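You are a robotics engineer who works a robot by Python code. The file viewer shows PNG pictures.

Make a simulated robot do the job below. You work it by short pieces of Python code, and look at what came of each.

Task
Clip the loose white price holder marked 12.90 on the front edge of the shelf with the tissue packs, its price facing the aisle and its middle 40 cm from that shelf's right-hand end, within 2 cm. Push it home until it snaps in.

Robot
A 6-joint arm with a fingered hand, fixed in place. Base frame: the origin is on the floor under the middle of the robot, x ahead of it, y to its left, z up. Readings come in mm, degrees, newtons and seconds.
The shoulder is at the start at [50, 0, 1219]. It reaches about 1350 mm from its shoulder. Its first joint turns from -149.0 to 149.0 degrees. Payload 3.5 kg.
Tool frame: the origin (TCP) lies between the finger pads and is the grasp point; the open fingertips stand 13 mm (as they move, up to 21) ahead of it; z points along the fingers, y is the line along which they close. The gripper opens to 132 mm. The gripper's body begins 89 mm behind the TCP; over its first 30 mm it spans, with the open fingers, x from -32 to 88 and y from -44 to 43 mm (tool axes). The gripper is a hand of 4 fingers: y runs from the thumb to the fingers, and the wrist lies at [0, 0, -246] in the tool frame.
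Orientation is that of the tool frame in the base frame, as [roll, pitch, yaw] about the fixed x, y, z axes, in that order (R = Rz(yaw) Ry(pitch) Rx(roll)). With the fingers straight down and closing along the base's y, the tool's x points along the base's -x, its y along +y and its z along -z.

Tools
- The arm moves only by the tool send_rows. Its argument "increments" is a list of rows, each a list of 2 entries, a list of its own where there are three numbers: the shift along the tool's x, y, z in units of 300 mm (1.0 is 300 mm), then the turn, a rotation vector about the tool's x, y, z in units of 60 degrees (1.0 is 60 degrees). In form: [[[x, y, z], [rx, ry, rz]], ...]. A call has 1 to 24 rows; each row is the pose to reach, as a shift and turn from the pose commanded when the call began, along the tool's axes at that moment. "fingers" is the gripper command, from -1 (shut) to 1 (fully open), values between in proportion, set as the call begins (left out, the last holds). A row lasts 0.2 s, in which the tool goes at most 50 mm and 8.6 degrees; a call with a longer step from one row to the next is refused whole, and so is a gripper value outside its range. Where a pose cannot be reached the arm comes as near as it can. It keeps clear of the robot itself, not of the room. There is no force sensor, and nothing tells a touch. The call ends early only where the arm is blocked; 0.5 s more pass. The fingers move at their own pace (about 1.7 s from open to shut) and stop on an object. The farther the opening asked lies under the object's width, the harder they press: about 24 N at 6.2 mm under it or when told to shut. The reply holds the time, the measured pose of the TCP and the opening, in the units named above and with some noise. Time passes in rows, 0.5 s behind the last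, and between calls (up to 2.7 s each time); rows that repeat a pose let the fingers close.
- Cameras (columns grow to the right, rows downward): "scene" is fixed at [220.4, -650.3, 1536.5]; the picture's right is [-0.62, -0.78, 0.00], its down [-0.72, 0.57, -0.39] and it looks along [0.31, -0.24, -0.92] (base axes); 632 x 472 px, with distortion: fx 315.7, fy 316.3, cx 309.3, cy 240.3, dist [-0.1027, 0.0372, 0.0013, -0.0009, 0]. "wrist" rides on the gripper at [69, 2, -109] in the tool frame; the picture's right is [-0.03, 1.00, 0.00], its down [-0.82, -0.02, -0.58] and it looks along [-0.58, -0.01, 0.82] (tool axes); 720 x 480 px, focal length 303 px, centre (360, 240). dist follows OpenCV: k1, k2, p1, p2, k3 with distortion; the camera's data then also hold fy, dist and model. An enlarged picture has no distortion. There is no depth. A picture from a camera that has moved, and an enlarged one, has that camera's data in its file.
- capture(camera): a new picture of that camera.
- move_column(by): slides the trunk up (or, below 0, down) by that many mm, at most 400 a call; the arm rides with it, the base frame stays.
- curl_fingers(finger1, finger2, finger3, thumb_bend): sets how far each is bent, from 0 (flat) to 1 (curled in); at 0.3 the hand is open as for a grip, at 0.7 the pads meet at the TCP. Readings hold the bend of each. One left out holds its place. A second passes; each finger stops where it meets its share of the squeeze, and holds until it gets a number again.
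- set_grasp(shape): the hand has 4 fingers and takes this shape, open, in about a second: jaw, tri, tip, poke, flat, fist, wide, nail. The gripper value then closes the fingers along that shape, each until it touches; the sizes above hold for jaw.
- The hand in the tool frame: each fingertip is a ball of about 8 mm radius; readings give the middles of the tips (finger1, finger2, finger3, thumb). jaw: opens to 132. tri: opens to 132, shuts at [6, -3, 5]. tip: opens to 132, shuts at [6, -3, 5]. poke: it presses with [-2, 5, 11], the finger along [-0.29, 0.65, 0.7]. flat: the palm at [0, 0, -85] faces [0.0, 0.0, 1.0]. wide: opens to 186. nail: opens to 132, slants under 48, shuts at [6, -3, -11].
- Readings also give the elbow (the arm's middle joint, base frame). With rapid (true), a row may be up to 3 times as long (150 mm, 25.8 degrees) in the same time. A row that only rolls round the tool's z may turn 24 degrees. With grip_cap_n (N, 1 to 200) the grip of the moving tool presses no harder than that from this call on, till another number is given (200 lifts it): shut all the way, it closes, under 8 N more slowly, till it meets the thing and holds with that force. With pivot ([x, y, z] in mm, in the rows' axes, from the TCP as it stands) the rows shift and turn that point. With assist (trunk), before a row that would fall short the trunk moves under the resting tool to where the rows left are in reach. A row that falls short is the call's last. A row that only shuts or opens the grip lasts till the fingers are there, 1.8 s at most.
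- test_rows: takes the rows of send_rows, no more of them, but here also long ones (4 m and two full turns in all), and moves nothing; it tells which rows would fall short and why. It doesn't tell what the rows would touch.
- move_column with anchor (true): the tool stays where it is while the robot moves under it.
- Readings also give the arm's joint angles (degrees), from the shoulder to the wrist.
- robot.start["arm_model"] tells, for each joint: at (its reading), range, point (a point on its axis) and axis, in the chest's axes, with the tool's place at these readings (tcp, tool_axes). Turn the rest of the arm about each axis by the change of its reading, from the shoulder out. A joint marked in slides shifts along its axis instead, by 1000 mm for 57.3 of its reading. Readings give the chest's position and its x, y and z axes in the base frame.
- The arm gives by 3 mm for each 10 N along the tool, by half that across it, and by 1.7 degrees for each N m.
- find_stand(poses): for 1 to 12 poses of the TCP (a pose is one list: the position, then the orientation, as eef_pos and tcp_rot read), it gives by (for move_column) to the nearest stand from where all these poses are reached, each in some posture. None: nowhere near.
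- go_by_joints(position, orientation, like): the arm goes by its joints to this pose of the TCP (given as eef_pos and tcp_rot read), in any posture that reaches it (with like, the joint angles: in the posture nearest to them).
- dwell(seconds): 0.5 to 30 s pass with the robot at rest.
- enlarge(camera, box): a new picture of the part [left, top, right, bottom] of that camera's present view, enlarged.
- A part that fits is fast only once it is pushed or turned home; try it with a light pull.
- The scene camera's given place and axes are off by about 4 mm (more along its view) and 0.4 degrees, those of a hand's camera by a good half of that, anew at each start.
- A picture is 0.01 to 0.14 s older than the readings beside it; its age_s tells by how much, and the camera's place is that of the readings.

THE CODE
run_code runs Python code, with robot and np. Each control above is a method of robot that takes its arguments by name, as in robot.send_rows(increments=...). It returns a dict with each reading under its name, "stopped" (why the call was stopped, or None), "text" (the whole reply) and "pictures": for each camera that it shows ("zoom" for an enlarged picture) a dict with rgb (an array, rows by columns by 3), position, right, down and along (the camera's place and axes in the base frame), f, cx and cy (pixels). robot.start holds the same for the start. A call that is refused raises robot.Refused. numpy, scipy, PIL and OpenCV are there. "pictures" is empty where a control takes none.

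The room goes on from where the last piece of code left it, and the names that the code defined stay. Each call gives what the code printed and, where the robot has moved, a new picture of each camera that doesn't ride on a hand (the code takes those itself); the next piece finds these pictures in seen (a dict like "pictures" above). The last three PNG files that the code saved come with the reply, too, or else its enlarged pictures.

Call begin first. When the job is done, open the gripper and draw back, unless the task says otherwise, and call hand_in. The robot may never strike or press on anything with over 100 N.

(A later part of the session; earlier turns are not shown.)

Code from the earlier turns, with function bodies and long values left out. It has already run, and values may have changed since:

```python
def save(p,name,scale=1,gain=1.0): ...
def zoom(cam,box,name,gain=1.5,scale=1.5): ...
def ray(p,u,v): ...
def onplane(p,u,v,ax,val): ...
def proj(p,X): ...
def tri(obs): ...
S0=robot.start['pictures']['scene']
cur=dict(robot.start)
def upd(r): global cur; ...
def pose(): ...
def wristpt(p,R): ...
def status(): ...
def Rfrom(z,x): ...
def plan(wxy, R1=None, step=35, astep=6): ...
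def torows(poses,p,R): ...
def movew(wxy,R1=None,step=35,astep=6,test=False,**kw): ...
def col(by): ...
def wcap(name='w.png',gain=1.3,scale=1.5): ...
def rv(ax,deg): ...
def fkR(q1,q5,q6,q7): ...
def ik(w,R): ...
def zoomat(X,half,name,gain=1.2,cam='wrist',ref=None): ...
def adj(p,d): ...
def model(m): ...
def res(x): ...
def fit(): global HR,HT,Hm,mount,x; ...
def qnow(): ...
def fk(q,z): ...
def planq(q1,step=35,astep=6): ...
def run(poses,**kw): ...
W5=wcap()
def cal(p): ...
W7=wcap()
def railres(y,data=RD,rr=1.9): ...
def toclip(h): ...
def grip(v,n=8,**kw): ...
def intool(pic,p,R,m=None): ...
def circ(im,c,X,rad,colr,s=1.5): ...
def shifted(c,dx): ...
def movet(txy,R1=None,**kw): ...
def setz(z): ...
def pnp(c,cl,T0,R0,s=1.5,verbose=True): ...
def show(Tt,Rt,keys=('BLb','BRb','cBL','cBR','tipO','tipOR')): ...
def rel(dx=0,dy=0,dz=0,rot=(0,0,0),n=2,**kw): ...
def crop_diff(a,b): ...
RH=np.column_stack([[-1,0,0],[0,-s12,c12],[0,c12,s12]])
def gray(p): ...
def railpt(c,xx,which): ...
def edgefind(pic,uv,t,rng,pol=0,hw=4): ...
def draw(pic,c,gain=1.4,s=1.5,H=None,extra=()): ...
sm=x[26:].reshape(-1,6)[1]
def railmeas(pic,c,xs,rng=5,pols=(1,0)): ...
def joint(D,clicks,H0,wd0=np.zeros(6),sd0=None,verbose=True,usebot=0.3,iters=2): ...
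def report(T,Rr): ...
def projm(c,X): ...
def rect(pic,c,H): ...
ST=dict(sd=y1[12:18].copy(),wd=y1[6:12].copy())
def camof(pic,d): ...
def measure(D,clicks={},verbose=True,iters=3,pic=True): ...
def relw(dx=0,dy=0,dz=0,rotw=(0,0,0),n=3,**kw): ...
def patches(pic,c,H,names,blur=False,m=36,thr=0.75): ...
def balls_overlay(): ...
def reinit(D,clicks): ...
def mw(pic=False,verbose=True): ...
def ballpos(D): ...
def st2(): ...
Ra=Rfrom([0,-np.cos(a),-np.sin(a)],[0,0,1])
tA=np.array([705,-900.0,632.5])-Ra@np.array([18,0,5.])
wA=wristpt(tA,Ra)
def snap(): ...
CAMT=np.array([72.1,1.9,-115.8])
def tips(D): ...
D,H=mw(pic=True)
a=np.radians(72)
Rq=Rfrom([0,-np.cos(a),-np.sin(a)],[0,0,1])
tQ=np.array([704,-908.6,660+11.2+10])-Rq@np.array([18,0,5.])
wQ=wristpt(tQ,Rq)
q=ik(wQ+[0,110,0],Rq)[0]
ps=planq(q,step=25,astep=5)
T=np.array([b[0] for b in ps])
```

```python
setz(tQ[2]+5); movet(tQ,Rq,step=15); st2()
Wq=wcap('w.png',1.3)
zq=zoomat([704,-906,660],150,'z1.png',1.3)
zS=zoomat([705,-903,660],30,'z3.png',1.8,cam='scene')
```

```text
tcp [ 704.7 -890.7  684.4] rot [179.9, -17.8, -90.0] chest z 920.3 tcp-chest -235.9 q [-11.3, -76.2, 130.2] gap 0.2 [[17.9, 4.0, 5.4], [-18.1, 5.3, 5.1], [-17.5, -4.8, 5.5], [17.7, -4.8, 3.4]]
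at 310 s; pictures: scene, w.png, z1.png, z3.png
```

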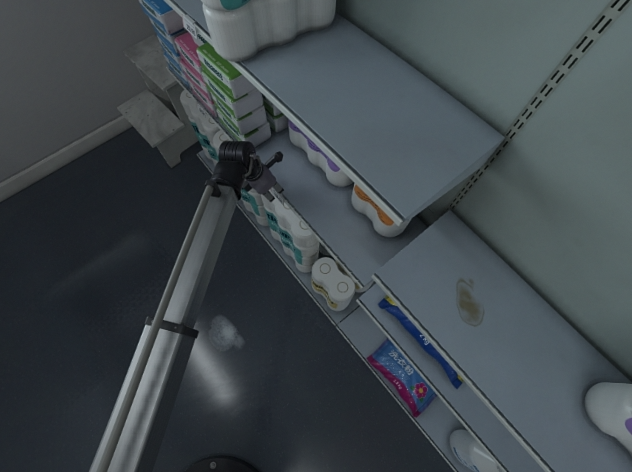

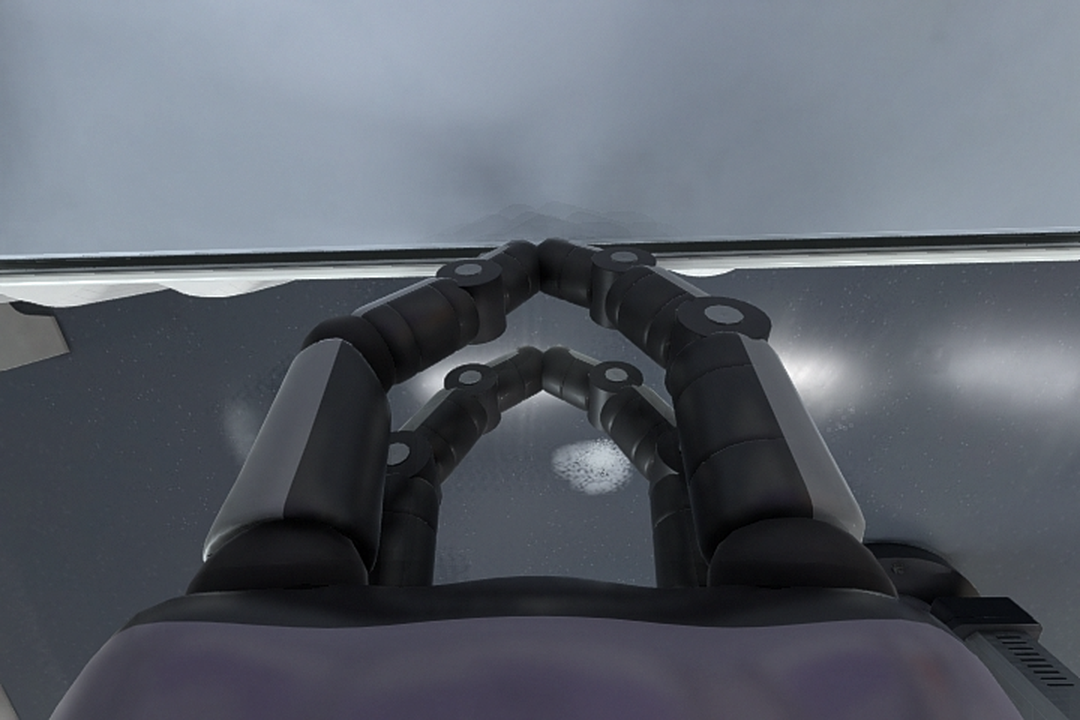

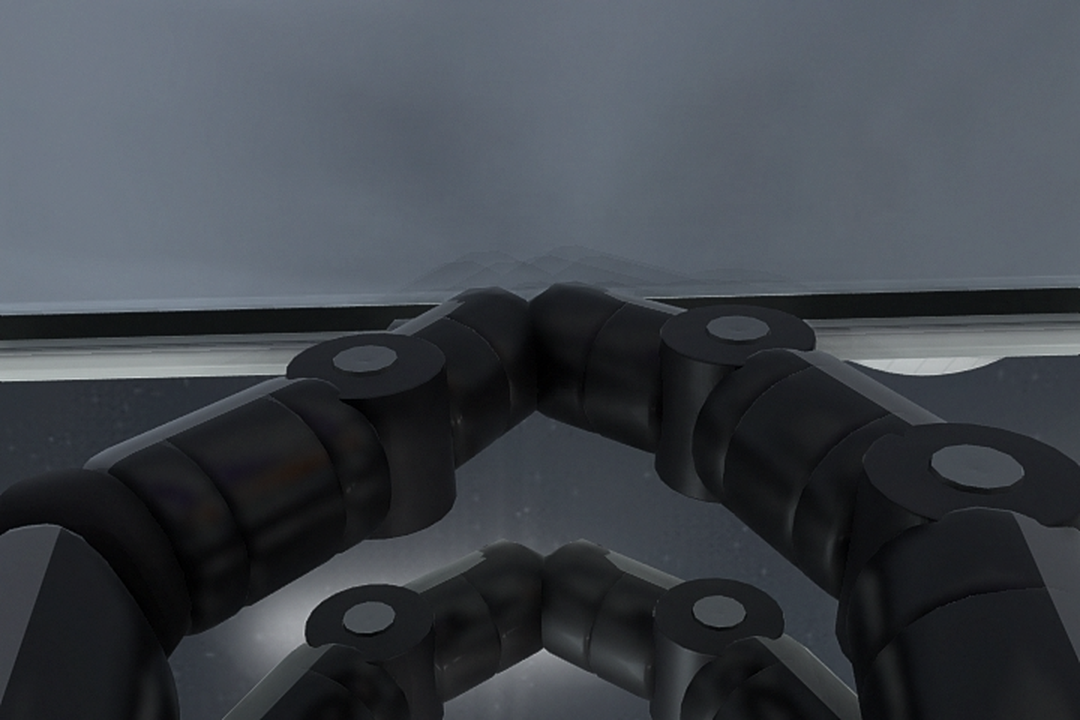

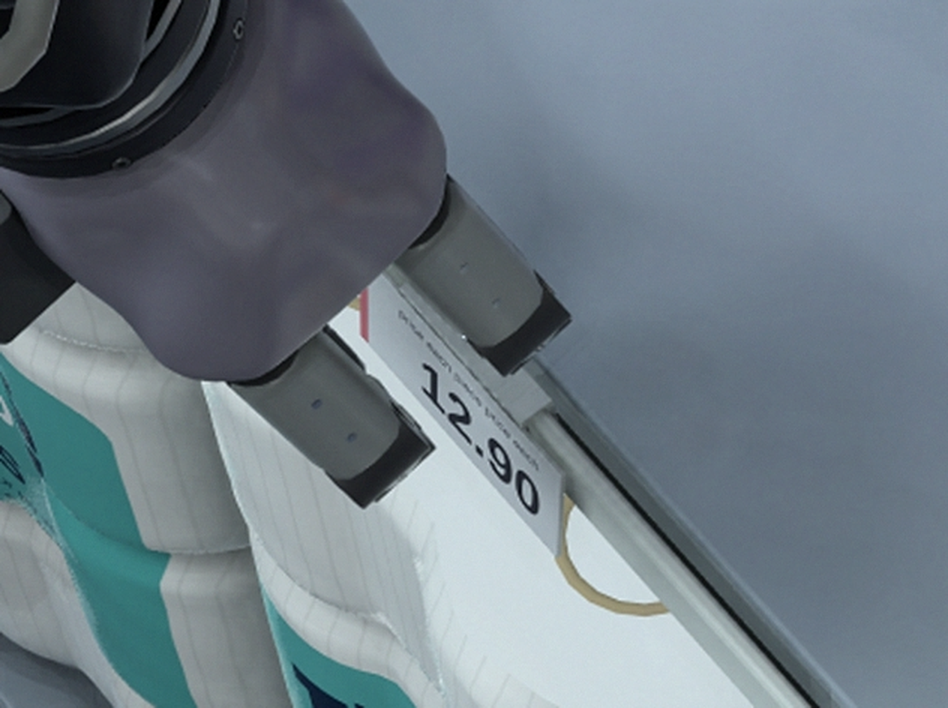

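```python
c=cal(zq); p,R=pose()
fr=[onplane(c,u/1.5,v/1.5,2,657) for u,v in((0,381),(1080,355))]; print('rail front',fr)
print('ball',c['position']+R@(np.array([18,0,5.])-CAMT),'by readings',p+R@np.array([18,0,5.]), proj(c,c['position']+R@(np.array([18,0,5.])-CAMT))*1.5)
print('clip corner',onplane(c,393/1.5,319/1.5,2,660))
```

```text
rail front [array([ 783.87, -904.54,  657.  ]), array([ 627.18, -904.72,  657.  ])]
ball [ 704.91 -909.04  685.21] by readings [ 704.69 -909.37  685.14] [536.8  359.08]
clip corner [ 725.32 -912.27  660.  ]
at 310 s; pictures: none, as the robot has not moved
```

```python
relw(dy=1.2); st2()
col(-12); st2()
for d in (3,3,3,3):
    col(-d); upd(robot.dwell(seconds=0.5)); st2()
zq=zoomat([704,-906,660],150,'z1.png',1.3)
zS=zoomat([705,-903,660],30,'z3.png',1.8,cam='scene')
```

```text
tcp [ 703.4 -889.2  684.5] rot [-180.0, -17.8, -90.1] chest z 920.3 tcp-chest -235.8 q [-11.4, -76.2, 130.2] gap 0.2 [[17.9, 4.0, 5.4], [-18.1, 5.3, 5.1], [-17.5, -4.8, 5.5], [17.7, -4.8, 3.4]]
tcp [ 703.9 -889.5  673. ] rot [-180.0, -17.9, -90.1] chest z 907.7 tcp-chest -234.7 q [-11.4, -76.2, 130.3] gap 0.2 [[17.9, 4.0, 5.4], [-18.1, 5.3, 5.1], [-17.5, -4.8, 5.5], [17.7, -4.8, 3.4]]
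tcp [ 705.4 -890.   670.5] rot [-180.0, -17.8, -90.1] chest z 904.4 tcp-chest -233.9 q [-11.4, -76.2, 130.3] gap 0.2 [[17.9, 4.0, 5.4], [-18.1, 5.3, 5.1], [-17.5, -4.8, 5.5], [17.7, -4.8, 3.4]]
tcp [ 704.7 -890.2  668.7] rot [-179.9, -18.3, -90.0] chest z 902.3 tcp-chest -233.6 q [-11.7, -75.7, 130.3] gap 0.2 [[17.9, 4.0, 5.4], [-18.1, 5.3, 5.1], [-17.5, -4.8, 5.5], [17.7, -4.8, 3.4]]
tcp [ 704.  -889.9  667. ] rot [-179.7, -19.0, -90.0] chest z 899.2 tcp-chest -232.2 q [-12.0, -75.2, 130.4] gap 0.2 [[17.7, 4.5, 3.5], [-18.1, 5.3, 5.1], [-17.5, -4.8, 5.5], [17.7, -4.8, 3.4]]
tcp [ 703.8 -889.9  666.6] rot [-179.6, -19.5, -90.1] chest z 897.1 tcp-chest -230.5 q [-12.4, -74.8, 130.5] gap 0.2 [[17.7, 4.5, 3.5], [-18.1, 5.3, 5.1], [-17.5, -4.8, 5.5], [17.7, -4.8, 3.4]]
at 316 s; pictures: scene, z1.png, z3.png
```

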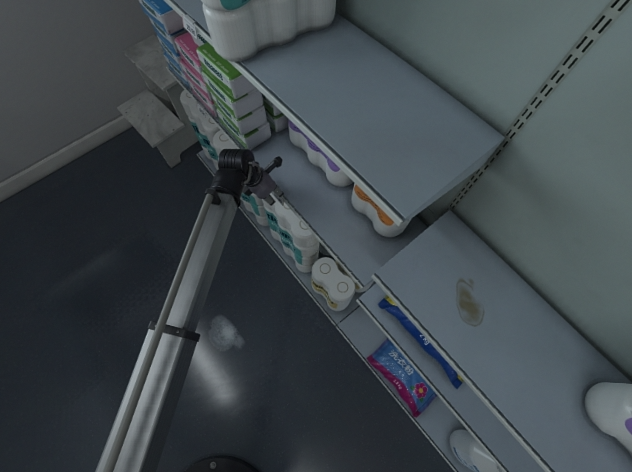

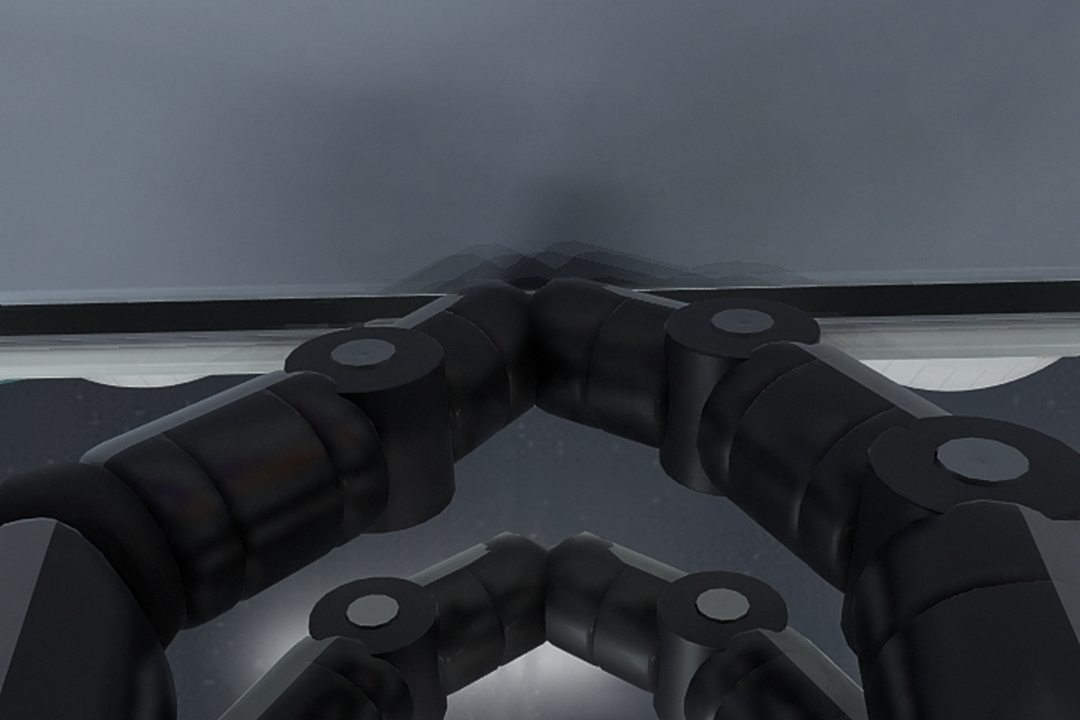

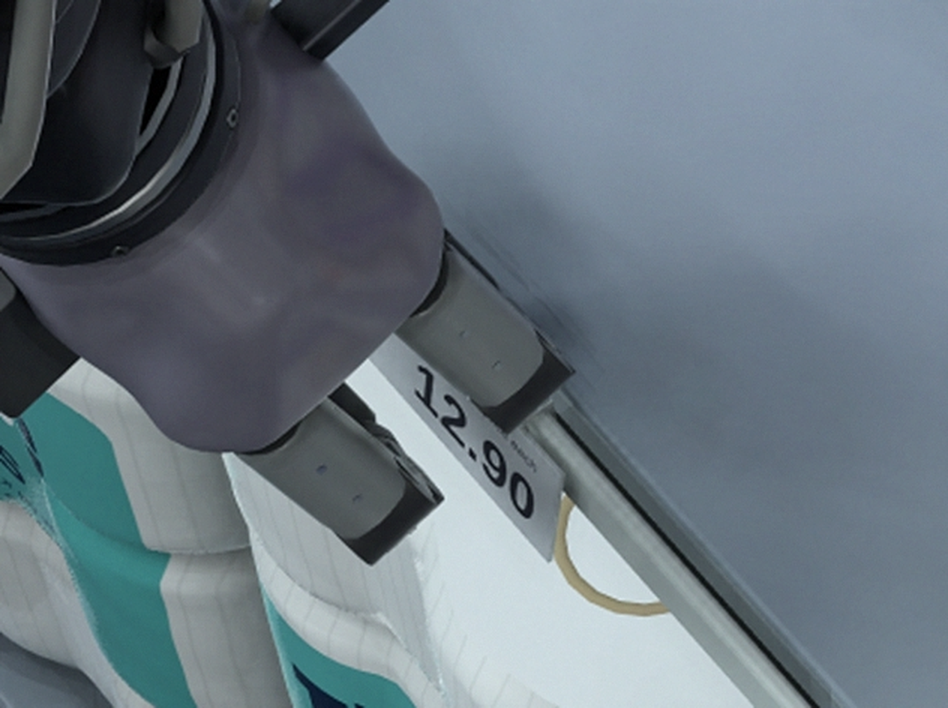

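```python
col(14); upd(robot.dwell(seconds=0.5)); st2()
col(20); relw(dy=70,n=8); upd(robot.dwell(seconds=1.0)); st2()
def scene_now():
    u,v=proj(S0,[703,-903,662]); return robot.enlarge(camera='scene',box=[int(u-30),int(v-22),int(u+30),int(v+23)])['pictures']['zoom']
sN=scene_now(); save(sN,'z3.png',1.7,1.7)
zq=zoomat([704,-903,655],100,'z1.png',1.3)
```

```text
tcp [ 703.4 -888.2  674.1] rot [-180.0, -18.2, -90.2] chest z 909.6 tcp-chest -235.5 q [-11.5, -76.0, 130.3] gap 0.2 [[18.5, 4.4, 4.8], [-18.1, 5.3, 5.1], [-17.5, -4.8, 5.5], [17.7, -4.8, 3.4]]
tcp [ 704.6 -819.8  695.8] rot [-180.0, -18.2, -90.2] chest z 930.5 tcp-chest -234.7 q [-12.1, -76.5, 132.8] gap 0.2 [[18.5, 4.4, 4.8], [-18.1, 5.3, 5.1], [-17.5, -4.8, 5.5], [17.7, -4.8, 3.4]]
at 322 s; pictures: scene, z3.png, z1.png
```

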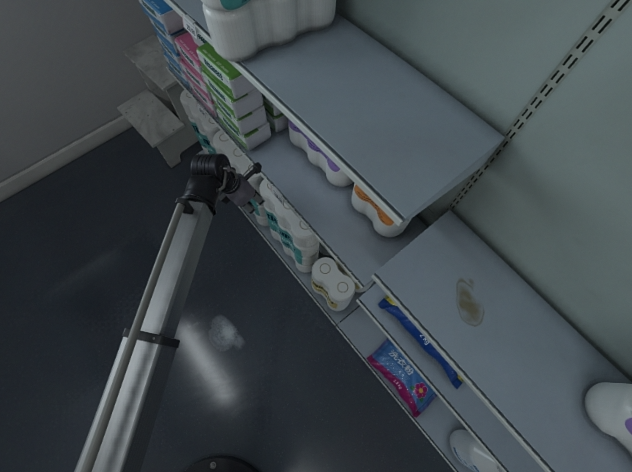

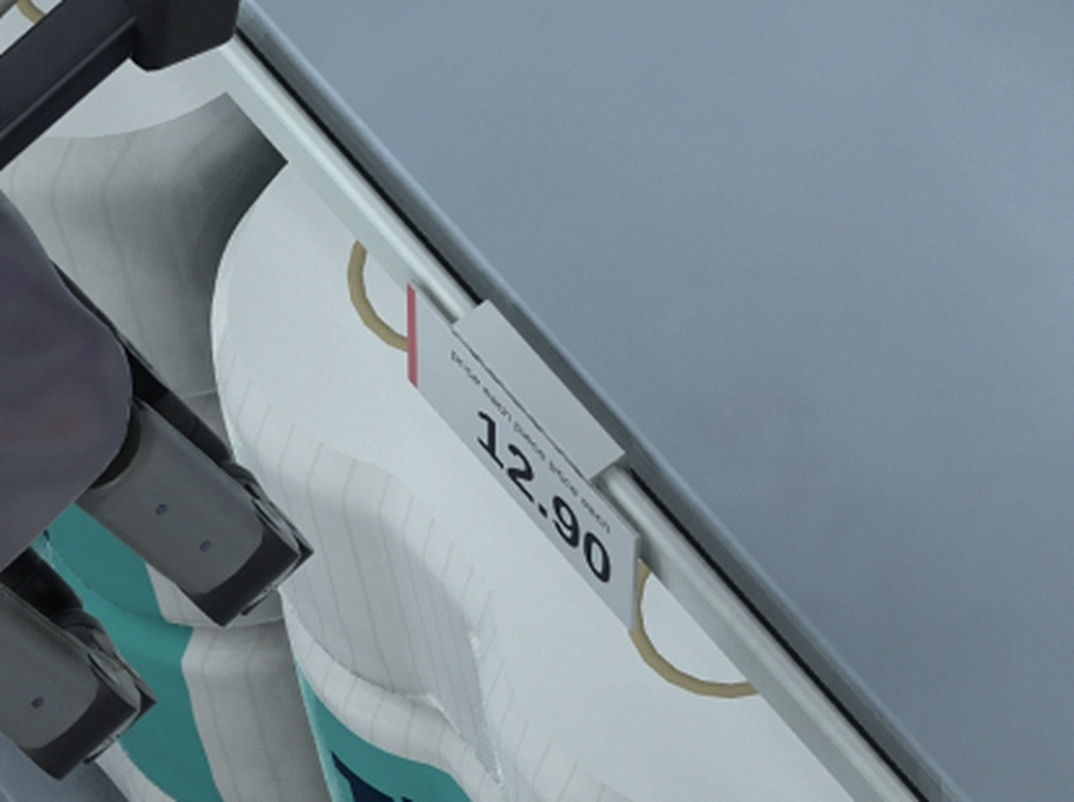

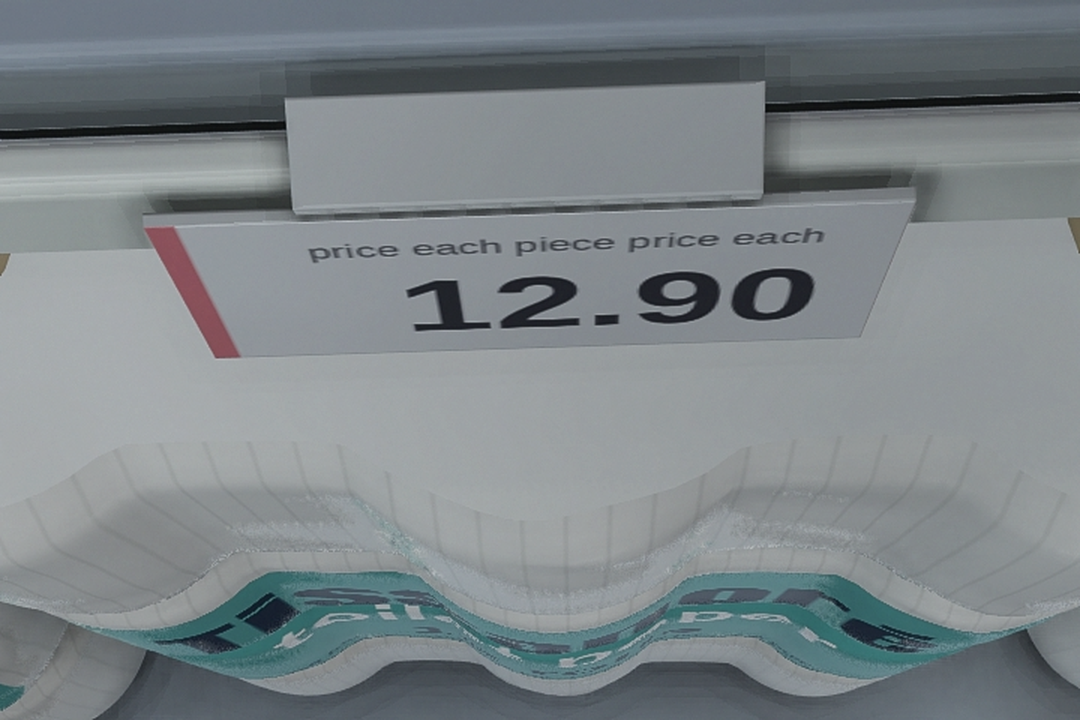

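```python
movet([704.0,-889.3],Rq,step=12); st2()
setz(680); st2()
def align():
    zq=zoomat([704,-906,660],150,'z1.png',1.3); c=cal(zq); p,R=pose(); g=gray(zq); out=[]
    for xx in (640,650,660,750,760,770):
        uv=proj(c,[xx,-905.8,657]); e=edgefind(zq,uv,np.array([1.,0]),14,pol=-1)
        if e is not None: out.append(onplane(c,*e[0],2,657)[1])
    b=c['position']+R@(np.array([18,0,5.])-CAMT); print('rail front',np.round(out,1),'ball',b); return b[1]-(np.median(out)-2.5)
print('offset',align())
```

```text
tcp [ 705.5 -890.   694.6] rot [-179.9, -17.9, -90.1] chest z 930.5 tcp-chest -235.9 q [-11.5, -76.0, 130.3] gap 0.2 [[18.5, 4.4, 4.8], [-18.1, 5.3, 5.1], [-17.5, -4.8, 5.5], [17.7, -4.8, 3.4]]
tcp [ 702.9 -889.1  681.9] rot [-180.0, -18.2, -90.1] chest z 915.3 tcp-chest -233.4 q [-11.5, -76.0, 130.3] gap 0.2 [[18.5, 4.4, 4.8], [-18.1, 5.3, 5.1], [-17.5, -4.8, 5.5], [17.7, -4.8, 3.4]]
rail front [-903.4 -906.  -903.7 -904.6 -904.2 -904.6] ball [ 704.54 -907.71  681.52]
offset -0.8154974065840861
at 324 s; pictures: scene, z1.png
```

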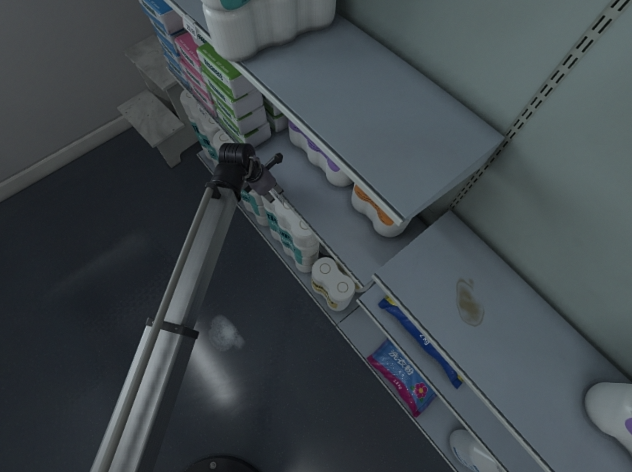

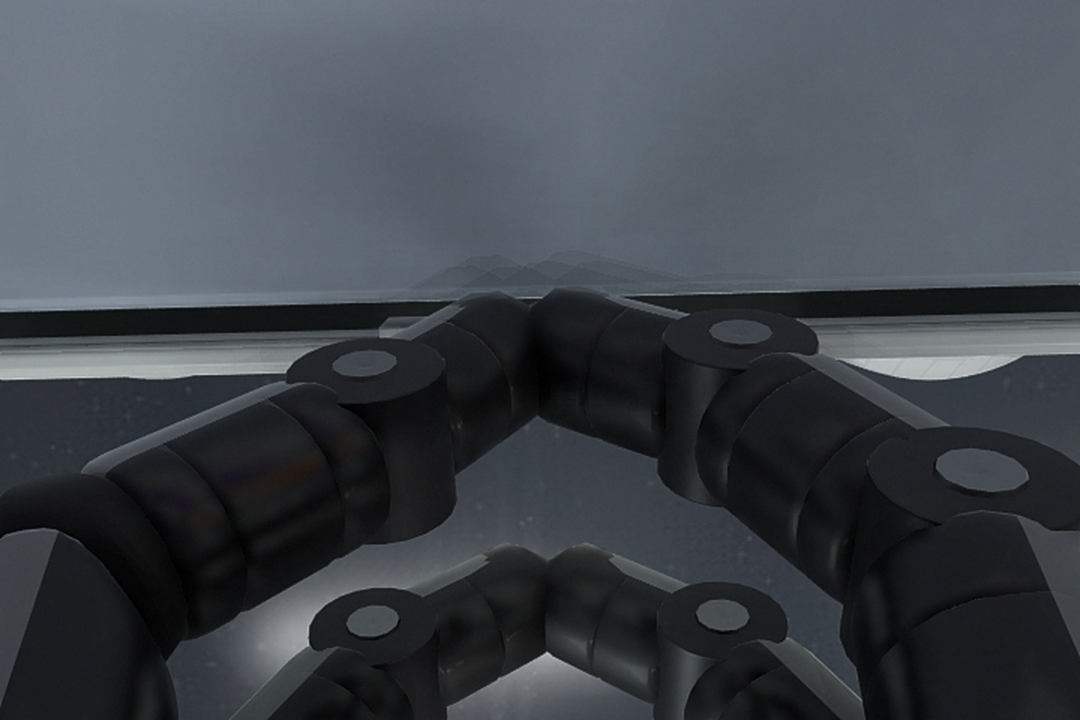

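```python
col(-11); st2(); p0=cur['tcp_rot'][1]
for i in range(8):
    col(-3 if i<3 else -2.5); upd(robot.dwell(seconds=0.5)); st2()
    if cur.get('stopped') or abs(cur['tcp_rot'][1]-p0)>3.0: break
zq=zoomat([704,-906,660],150,'z1.png',1.3)
sN=scene_now(); save(sN,'z3.png',1.7,1.7)
```

```text
tcp [ 704.  -888.8  668.4] rot [-180.0, -18.2, -90.1] chest z 902.6 tcp-chest -234.2 q [-11.5, -75.9, 130.3] gap 0.2 [[18.5, 4.4, 4.8], [-18.1, 5.3, 5.1], [-17.5, -4.8, 5.5], [17.7, -4.8, 3.4]]
tcp [ 704.4 -888.7  668.6] rot [-179.8, -18.5, -90.1] chest z 900.4 tcp-chest -231.8 q [-11.8, -75.7, 130.4] gap 0.2 [[18.4, 4.4, 3.6], [-18.1, 5.3, 5.1], [-17.5, -4.8, 5.5], [17.7, -4.8, 3.4]]
tcp [ 704.3 -888.6  668.2] rot [-179.8, -19.1, -90.0] chest z 899.2 tcp-chest -231.0 q [-12.1, -75.3, 130.5] gap 0.2 [[18.4, 4.4, 3.6], [-18.1, 5.3, 5.1], [-17.5, -4.8, 5.5], [17.7, -4.8, 3.4]]
tcp [ 703.3 -888.   667.3] rot [-179.6, -19.9, -90.0] chest z 896.1 tcp-chest -228.8 q [-12.5, -74.6, 130.6] gap 0.2 [[18.4, 4.4, 3.6], [-18.1, 5.3, 5.1], [-17.5, -4.8, 5.5], [17.7, -4.8, 3.4]]
tcp [ 704.6 -888.2  666.1] rot [-179.4, -20.4, -89.9] chest z 892.8 tcp-chest -226.7 q [-12.7, -74.2, 130.6] gap 0.2 [[18.4, 4.4, 3.6], [-18.1, 5.3, 5.1], [-17.5, -4.8, 5.5], [17.8, -4.8, 2.8]]
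STOPPED the arm was blocked; the commanded pose is now the measured one
tcp [ 703.9 -888.4  667.7] rot [-179.6, -21.5, -89.7] chest z 892.2 tcp-chest -224.5 q [-13.6, -73.3, 130.9] gap 0.2 [[18.7, 4.3, 3.5], [-18.1, 5.3, 5.1], [-17.5, -4.8, 5.5], [18.4, -4.8, 3.0]]
at 331 s; pictures: scene, z1.png, z3.png
```

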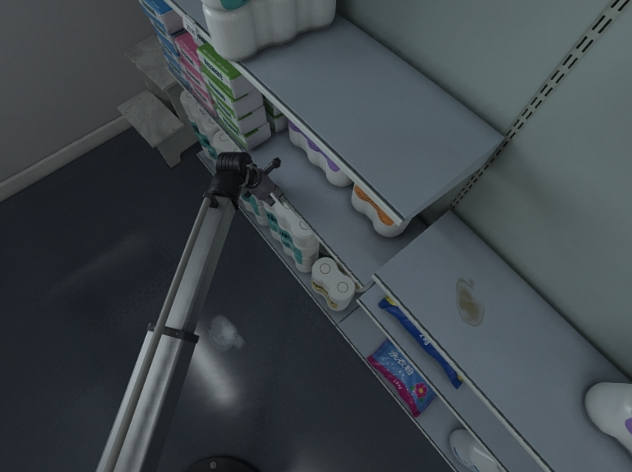

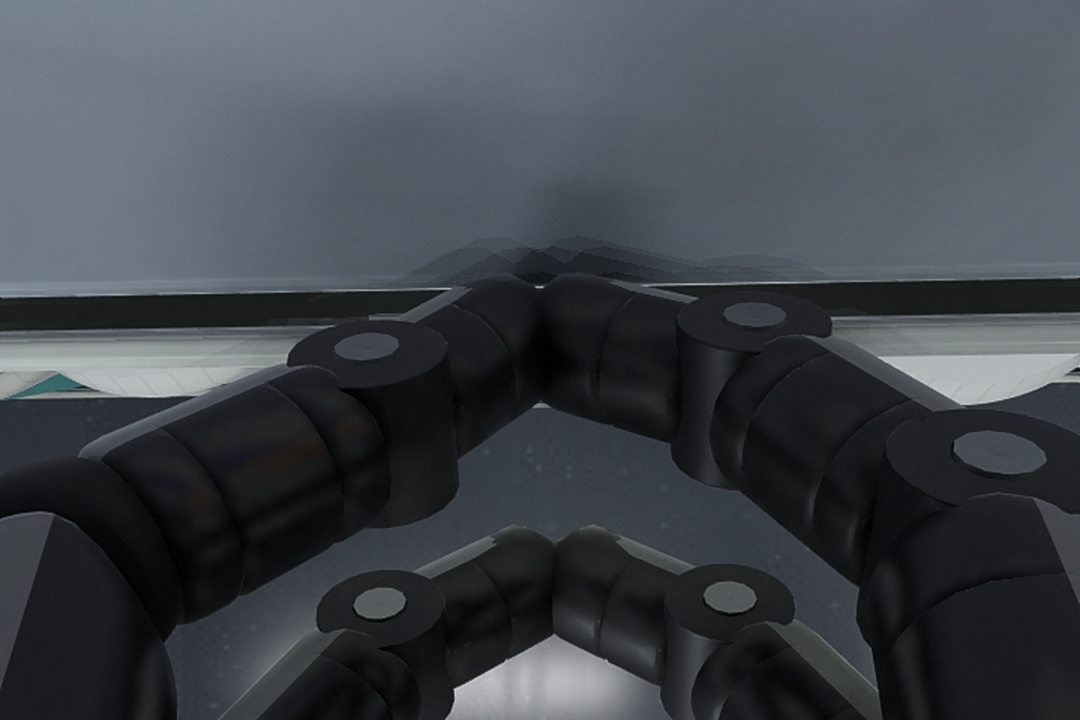

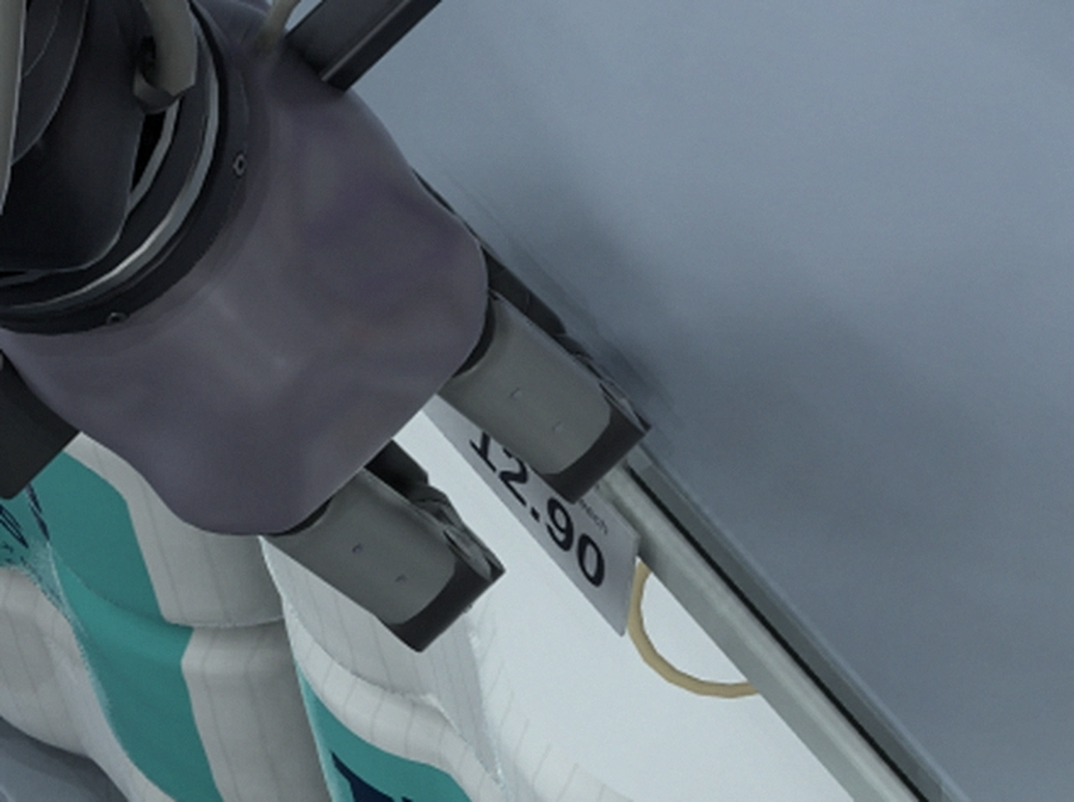

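```python
col(25); st2()
relw(dy=70,n=8); upd(robot.dwell(seconds=1.5)); st2()
sN=scene_now(); save(sN,'z3.png',1.7,1.7)
zq=zoomat([704,-903,655],100,'z1.png',1.3)
```

```text
tcp [ 705.6 -891.2  686.3] rot [-179.7, -20.2, -89.8] chest z 917.1 tcp-chest -230.8 q [-12.9, -74.2, 130.6] gap 0.2 [[17.5, 4.4, 4.5], [-18.1, 5.3, 5.1], [-17.5, -4.8, 5.5], [19.5, -5.6, 4.3]]
tcp [ 706.  -820.6  685.2] rot [-179.7, -20.2, -89.8] chest z 917.0 tcp-chest -231.8 q [-13.6, -74.8, 133.2] gap 0.2 [[17.5, 4.4, 4.5], [-18.1, 5.3, 5.1], [-17.5, -4.8, 5.5], [19.5, -5.6, 4.3]]
at 335 s; pictures: scene, z3.png, z1.png
```

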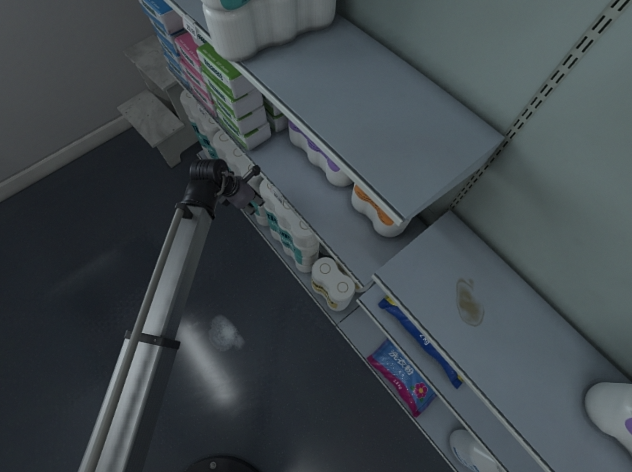

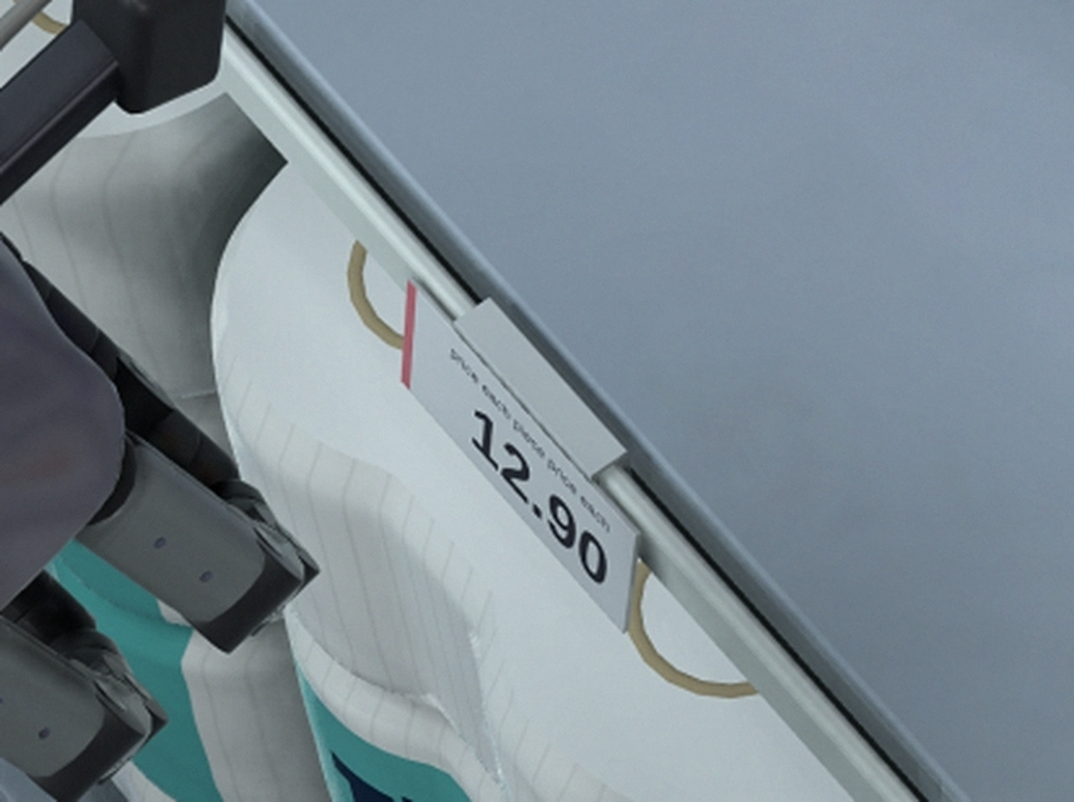

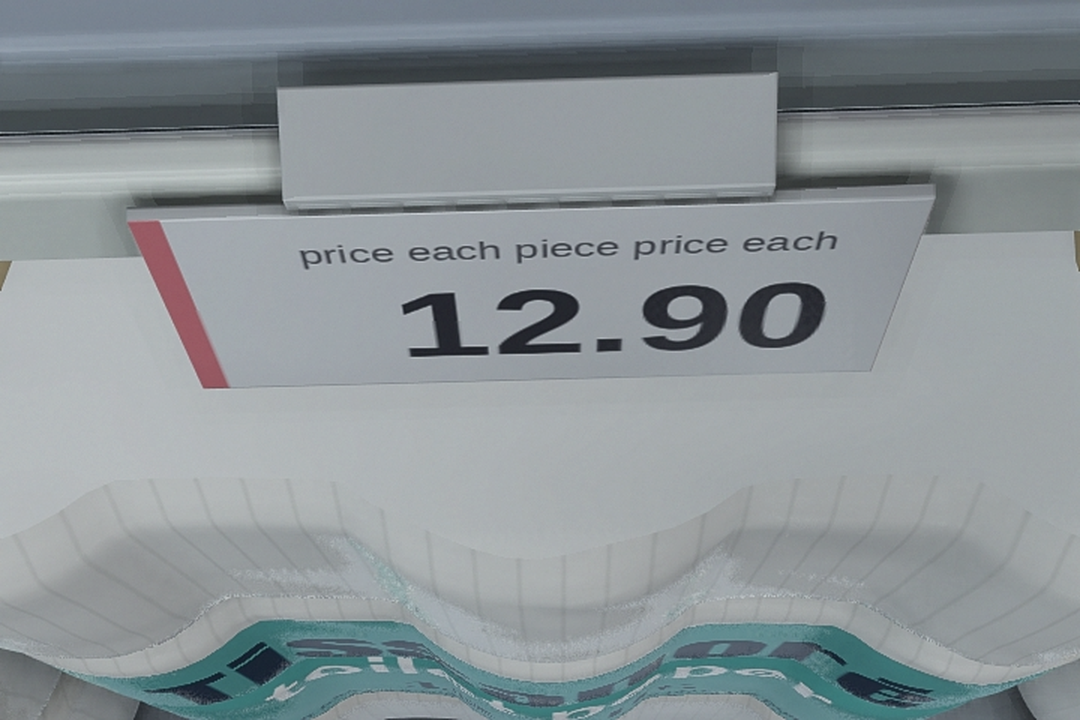

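```python
col(30); relw(dy=50,n=4); grip(0.33,n=10,grip_cap_n=5)
q=ik(wA+[0,110,0],Ra)[0]; ps=planq(q,step=25,astep=5); T=np.array([b[0] for b in ps]); print(len(ps),T.min(0),T.max(0))
run(ps); status()
setz(tA[2]+1); status()
movet(tA+[-1,15,0],Ra,step=12); movet(tA+[-1,2.0,0],Ra,step=5); status()
ST['H']=(np.array([704,-903.8,658.0]),RH.copy())
D,H=mw(pic=True); tips(D)
```

```text
12 [ 688.12 -794.82  723.25] [ 705.   -777.44  870.95]
t 343.2 tcp [ 703.4 -778.8  868.4] rot [-179.7, -71.8, -90.1] wrist [ 702.52 -544.73  945.36] gap 86.1 q [39.8, 0.0, 10.5, 10.8, -66.8, -52.4, 165.4]
t 346.6 tcp [ 703.7 -779.4  619.5] rot [-179.3, -72.0, -90.5] wrist [ 702.73 -545.06  695.64] gap 86.1 q [39.8, 0.0, 10.5, 10.8, -66.8, -52.3, 165.5]
t 349.8 tcp [ 704.  -887.7  619.8] rot [179.6, -72.0, -89.9] wrist [ 705.31 -653.36  695.94] gap 86.1 q [44.9, 0.0, 12.6, 12.9, -65.5, -48.2, 163.0]
cost 2.1 151 patches 9 ['d2', 'd9', 'd0', 'p4', 'p5'] in-hand change [-2.37  0.72 -0.38  0.96  0.09 -0.  ] wd [ 0.44 -0.43  0.45  0.01 -0.09  0.03]
end -21 mouth y offset -0.17 back tip above rail -8.82 front tip -7.88 to seat -0.03
end 21 mouth y offset -0.25 back tip above rail -8.90 front tip -7.96 to seat -0.12
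x 706.0923242870892 rot err (base xyz) [-0.97 -0.11  0.12]
f1 world [ 653.94 -898.31  635.51] in plate frame [ 52.19 -22.86   1.07] by readings [ 53.04 -23.21   1.43]
th world [ 757.64 -899.13  636.55] in plate frame [-51.51 -21.84   0.23] by readings [-50.66 -22.19   0.59]
at 350 s; pictures: scene, o2.png, z1.png
```

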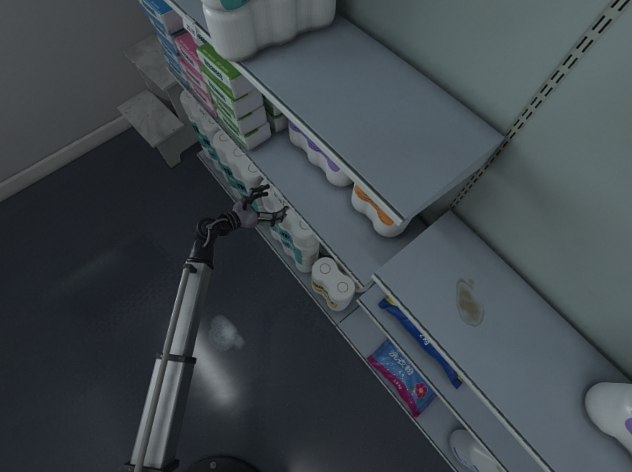

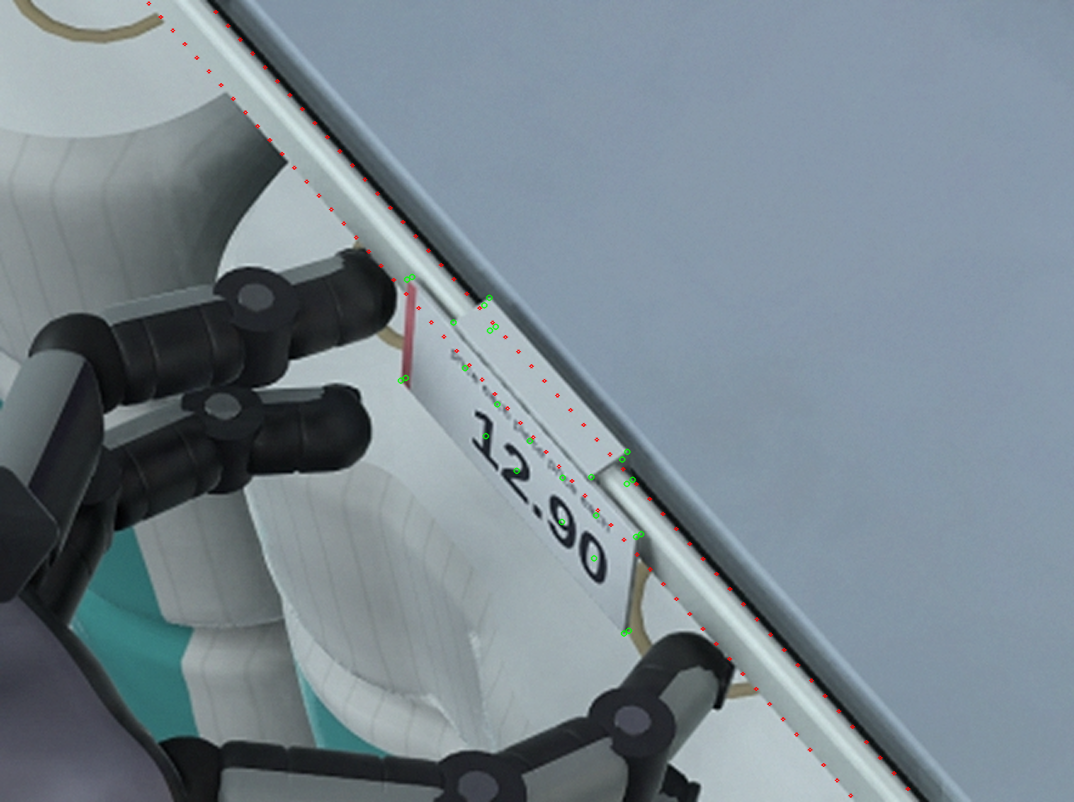

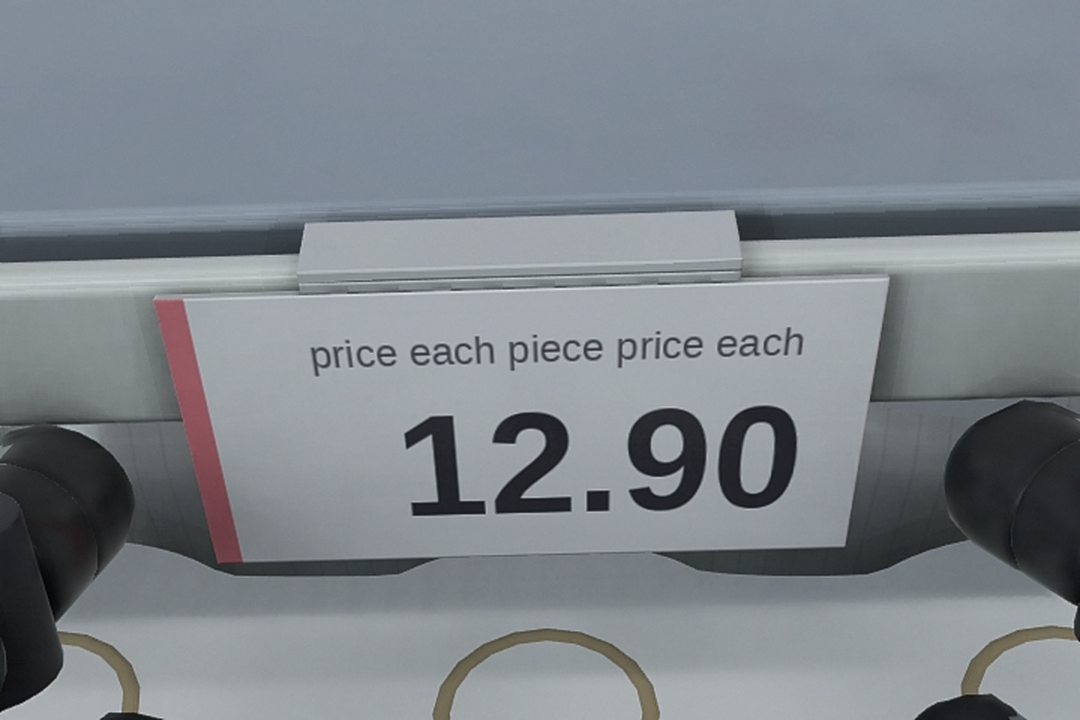

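```python
col(-4); relw(dy=-0.7)
D,H=mw(); tips(D)
grip(-1,n=14,grip_cap_n=5); st2()
D,H=mw(); tips(D); save(D['wh'],'z2.png',1.5,1.3)
col(2.5); upd(robot.dwell(seconds=0.7)); st2()
D,H=mw(pic=True); tips(D)
```

```text
cost 2.9 150 patches 9 ['d2', 'd9', 'd0', 'p4', 'p5'] in-hand change [ 0.66 -0.37 -1.61 -0.03 -0.08  0.09] wd [ 0.29  0.24  1.56 -0.06 -0.14  0.  ]
end -21 mouth y offset -0.16 back tip above rail -8.82 front tip -7.87 to seat -0.03
end 21 mouth y offset -0.25 back tip above rail -8.91 front tip -7.96 to seat -0.12
x 705.4012383623067 rot err (base xyz) [-0.89 -0.12  0.13]
f1 world [ 653.82 -898.85  631.92] in plate frame [ 51.62 -26.28  -0.15] by readings [ 50.96 -26.55   0.77]
th world [ 757.52 -899.67  632.96] in plate frame [-52.07 -25.27  -1.03] by readings [-52.74 -25.54  -0.11]
tcp [ 705.5 -887.5  616.5] rot [179.6, -72.1, -89.8] chest z 692.9 tcp-chest -76.4 q [-65.6, -48.2, 163.0] gap 43.8 [[18.0, 39.6, 5.0], [-17.7, 6.1, 5.0], [-18.3, -6.5, 5.0], [19.3, -42.2, 5.5]]
cost 2.8 151 patches 9 ['d2', 'd9', 'd0', 'p4', 'p5'] in-hand change [-0.98 -0.04 -1.81  1.46 -0.51  0.1 ] wd [ 0.28  0.24  1.64 -0.05 -0.08  0.03]
end -21 mouth y offset -0.20 back tip above rail -8.71 front tip -7.90 to seat 0.00
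end 21 mouth y offset 0.03 back tip above rail -8.72 front tip -7.91 to seat -0.01
x 706.2371663020557 rot err (base xyz) [-2.31 -0.01 -0.32]
f1 world [ 665.4  -898.84  632.35] in plate frame [ 40.87 -25.8   -0.08] by readings [ 40.37 -26.17   1.06]
th world [ 747.2  -899.98  633.26] in plate frame [-40.94 -24.81  -0.59] by readings [-41.43 -25.19   0.54]
tcp [ 704.5 -887.1  618.7] rot [179.6, -72.5, -90.1] chest z 692.9 tcp-chest -74.2 q [-66.1, -48.1, 163.4] gap 43.5 [[18.0, 39.6, 5.0], [-17.7, 6.1, 5.0], [-18.5, -5.1, 5.1], [19.3, -42.2, 5.5]]
cost 2.6 151 patches 9 ['d2', 'd9', 'd0', 'p4', 'p5'] in-hand change [-0.24 -0.43 -0.86 -0.07 -0.2   0.09] wd [ 0.31 -0.54 -0.47  0.01 -0.11  0.01]
end -21 mouth y offset -0.22 back tip above rail -7.05 front tip -6.24 to seat 1.67
end 21 mouth y offset 0.10 back tip above rail -7.04 front tip -6.23 to seat 1.67
x 706.3487884700652 rot err (base xyz) [-2.25  0.02 -0.44]
f1 world [ 665.14 -898.58  634.07] in plate frame [ 41.24 -25.81   0.05] by readings [ 41.54 -25.71   1.72]
th world [ 746.93 -900.14  634.99] in plate frame [-40.56 -24.73  -0.7 ] by readings [-40.26 -24.63   0.97]
at 356 s; pictures: scene, z2.png, o2.png, z1.png
```

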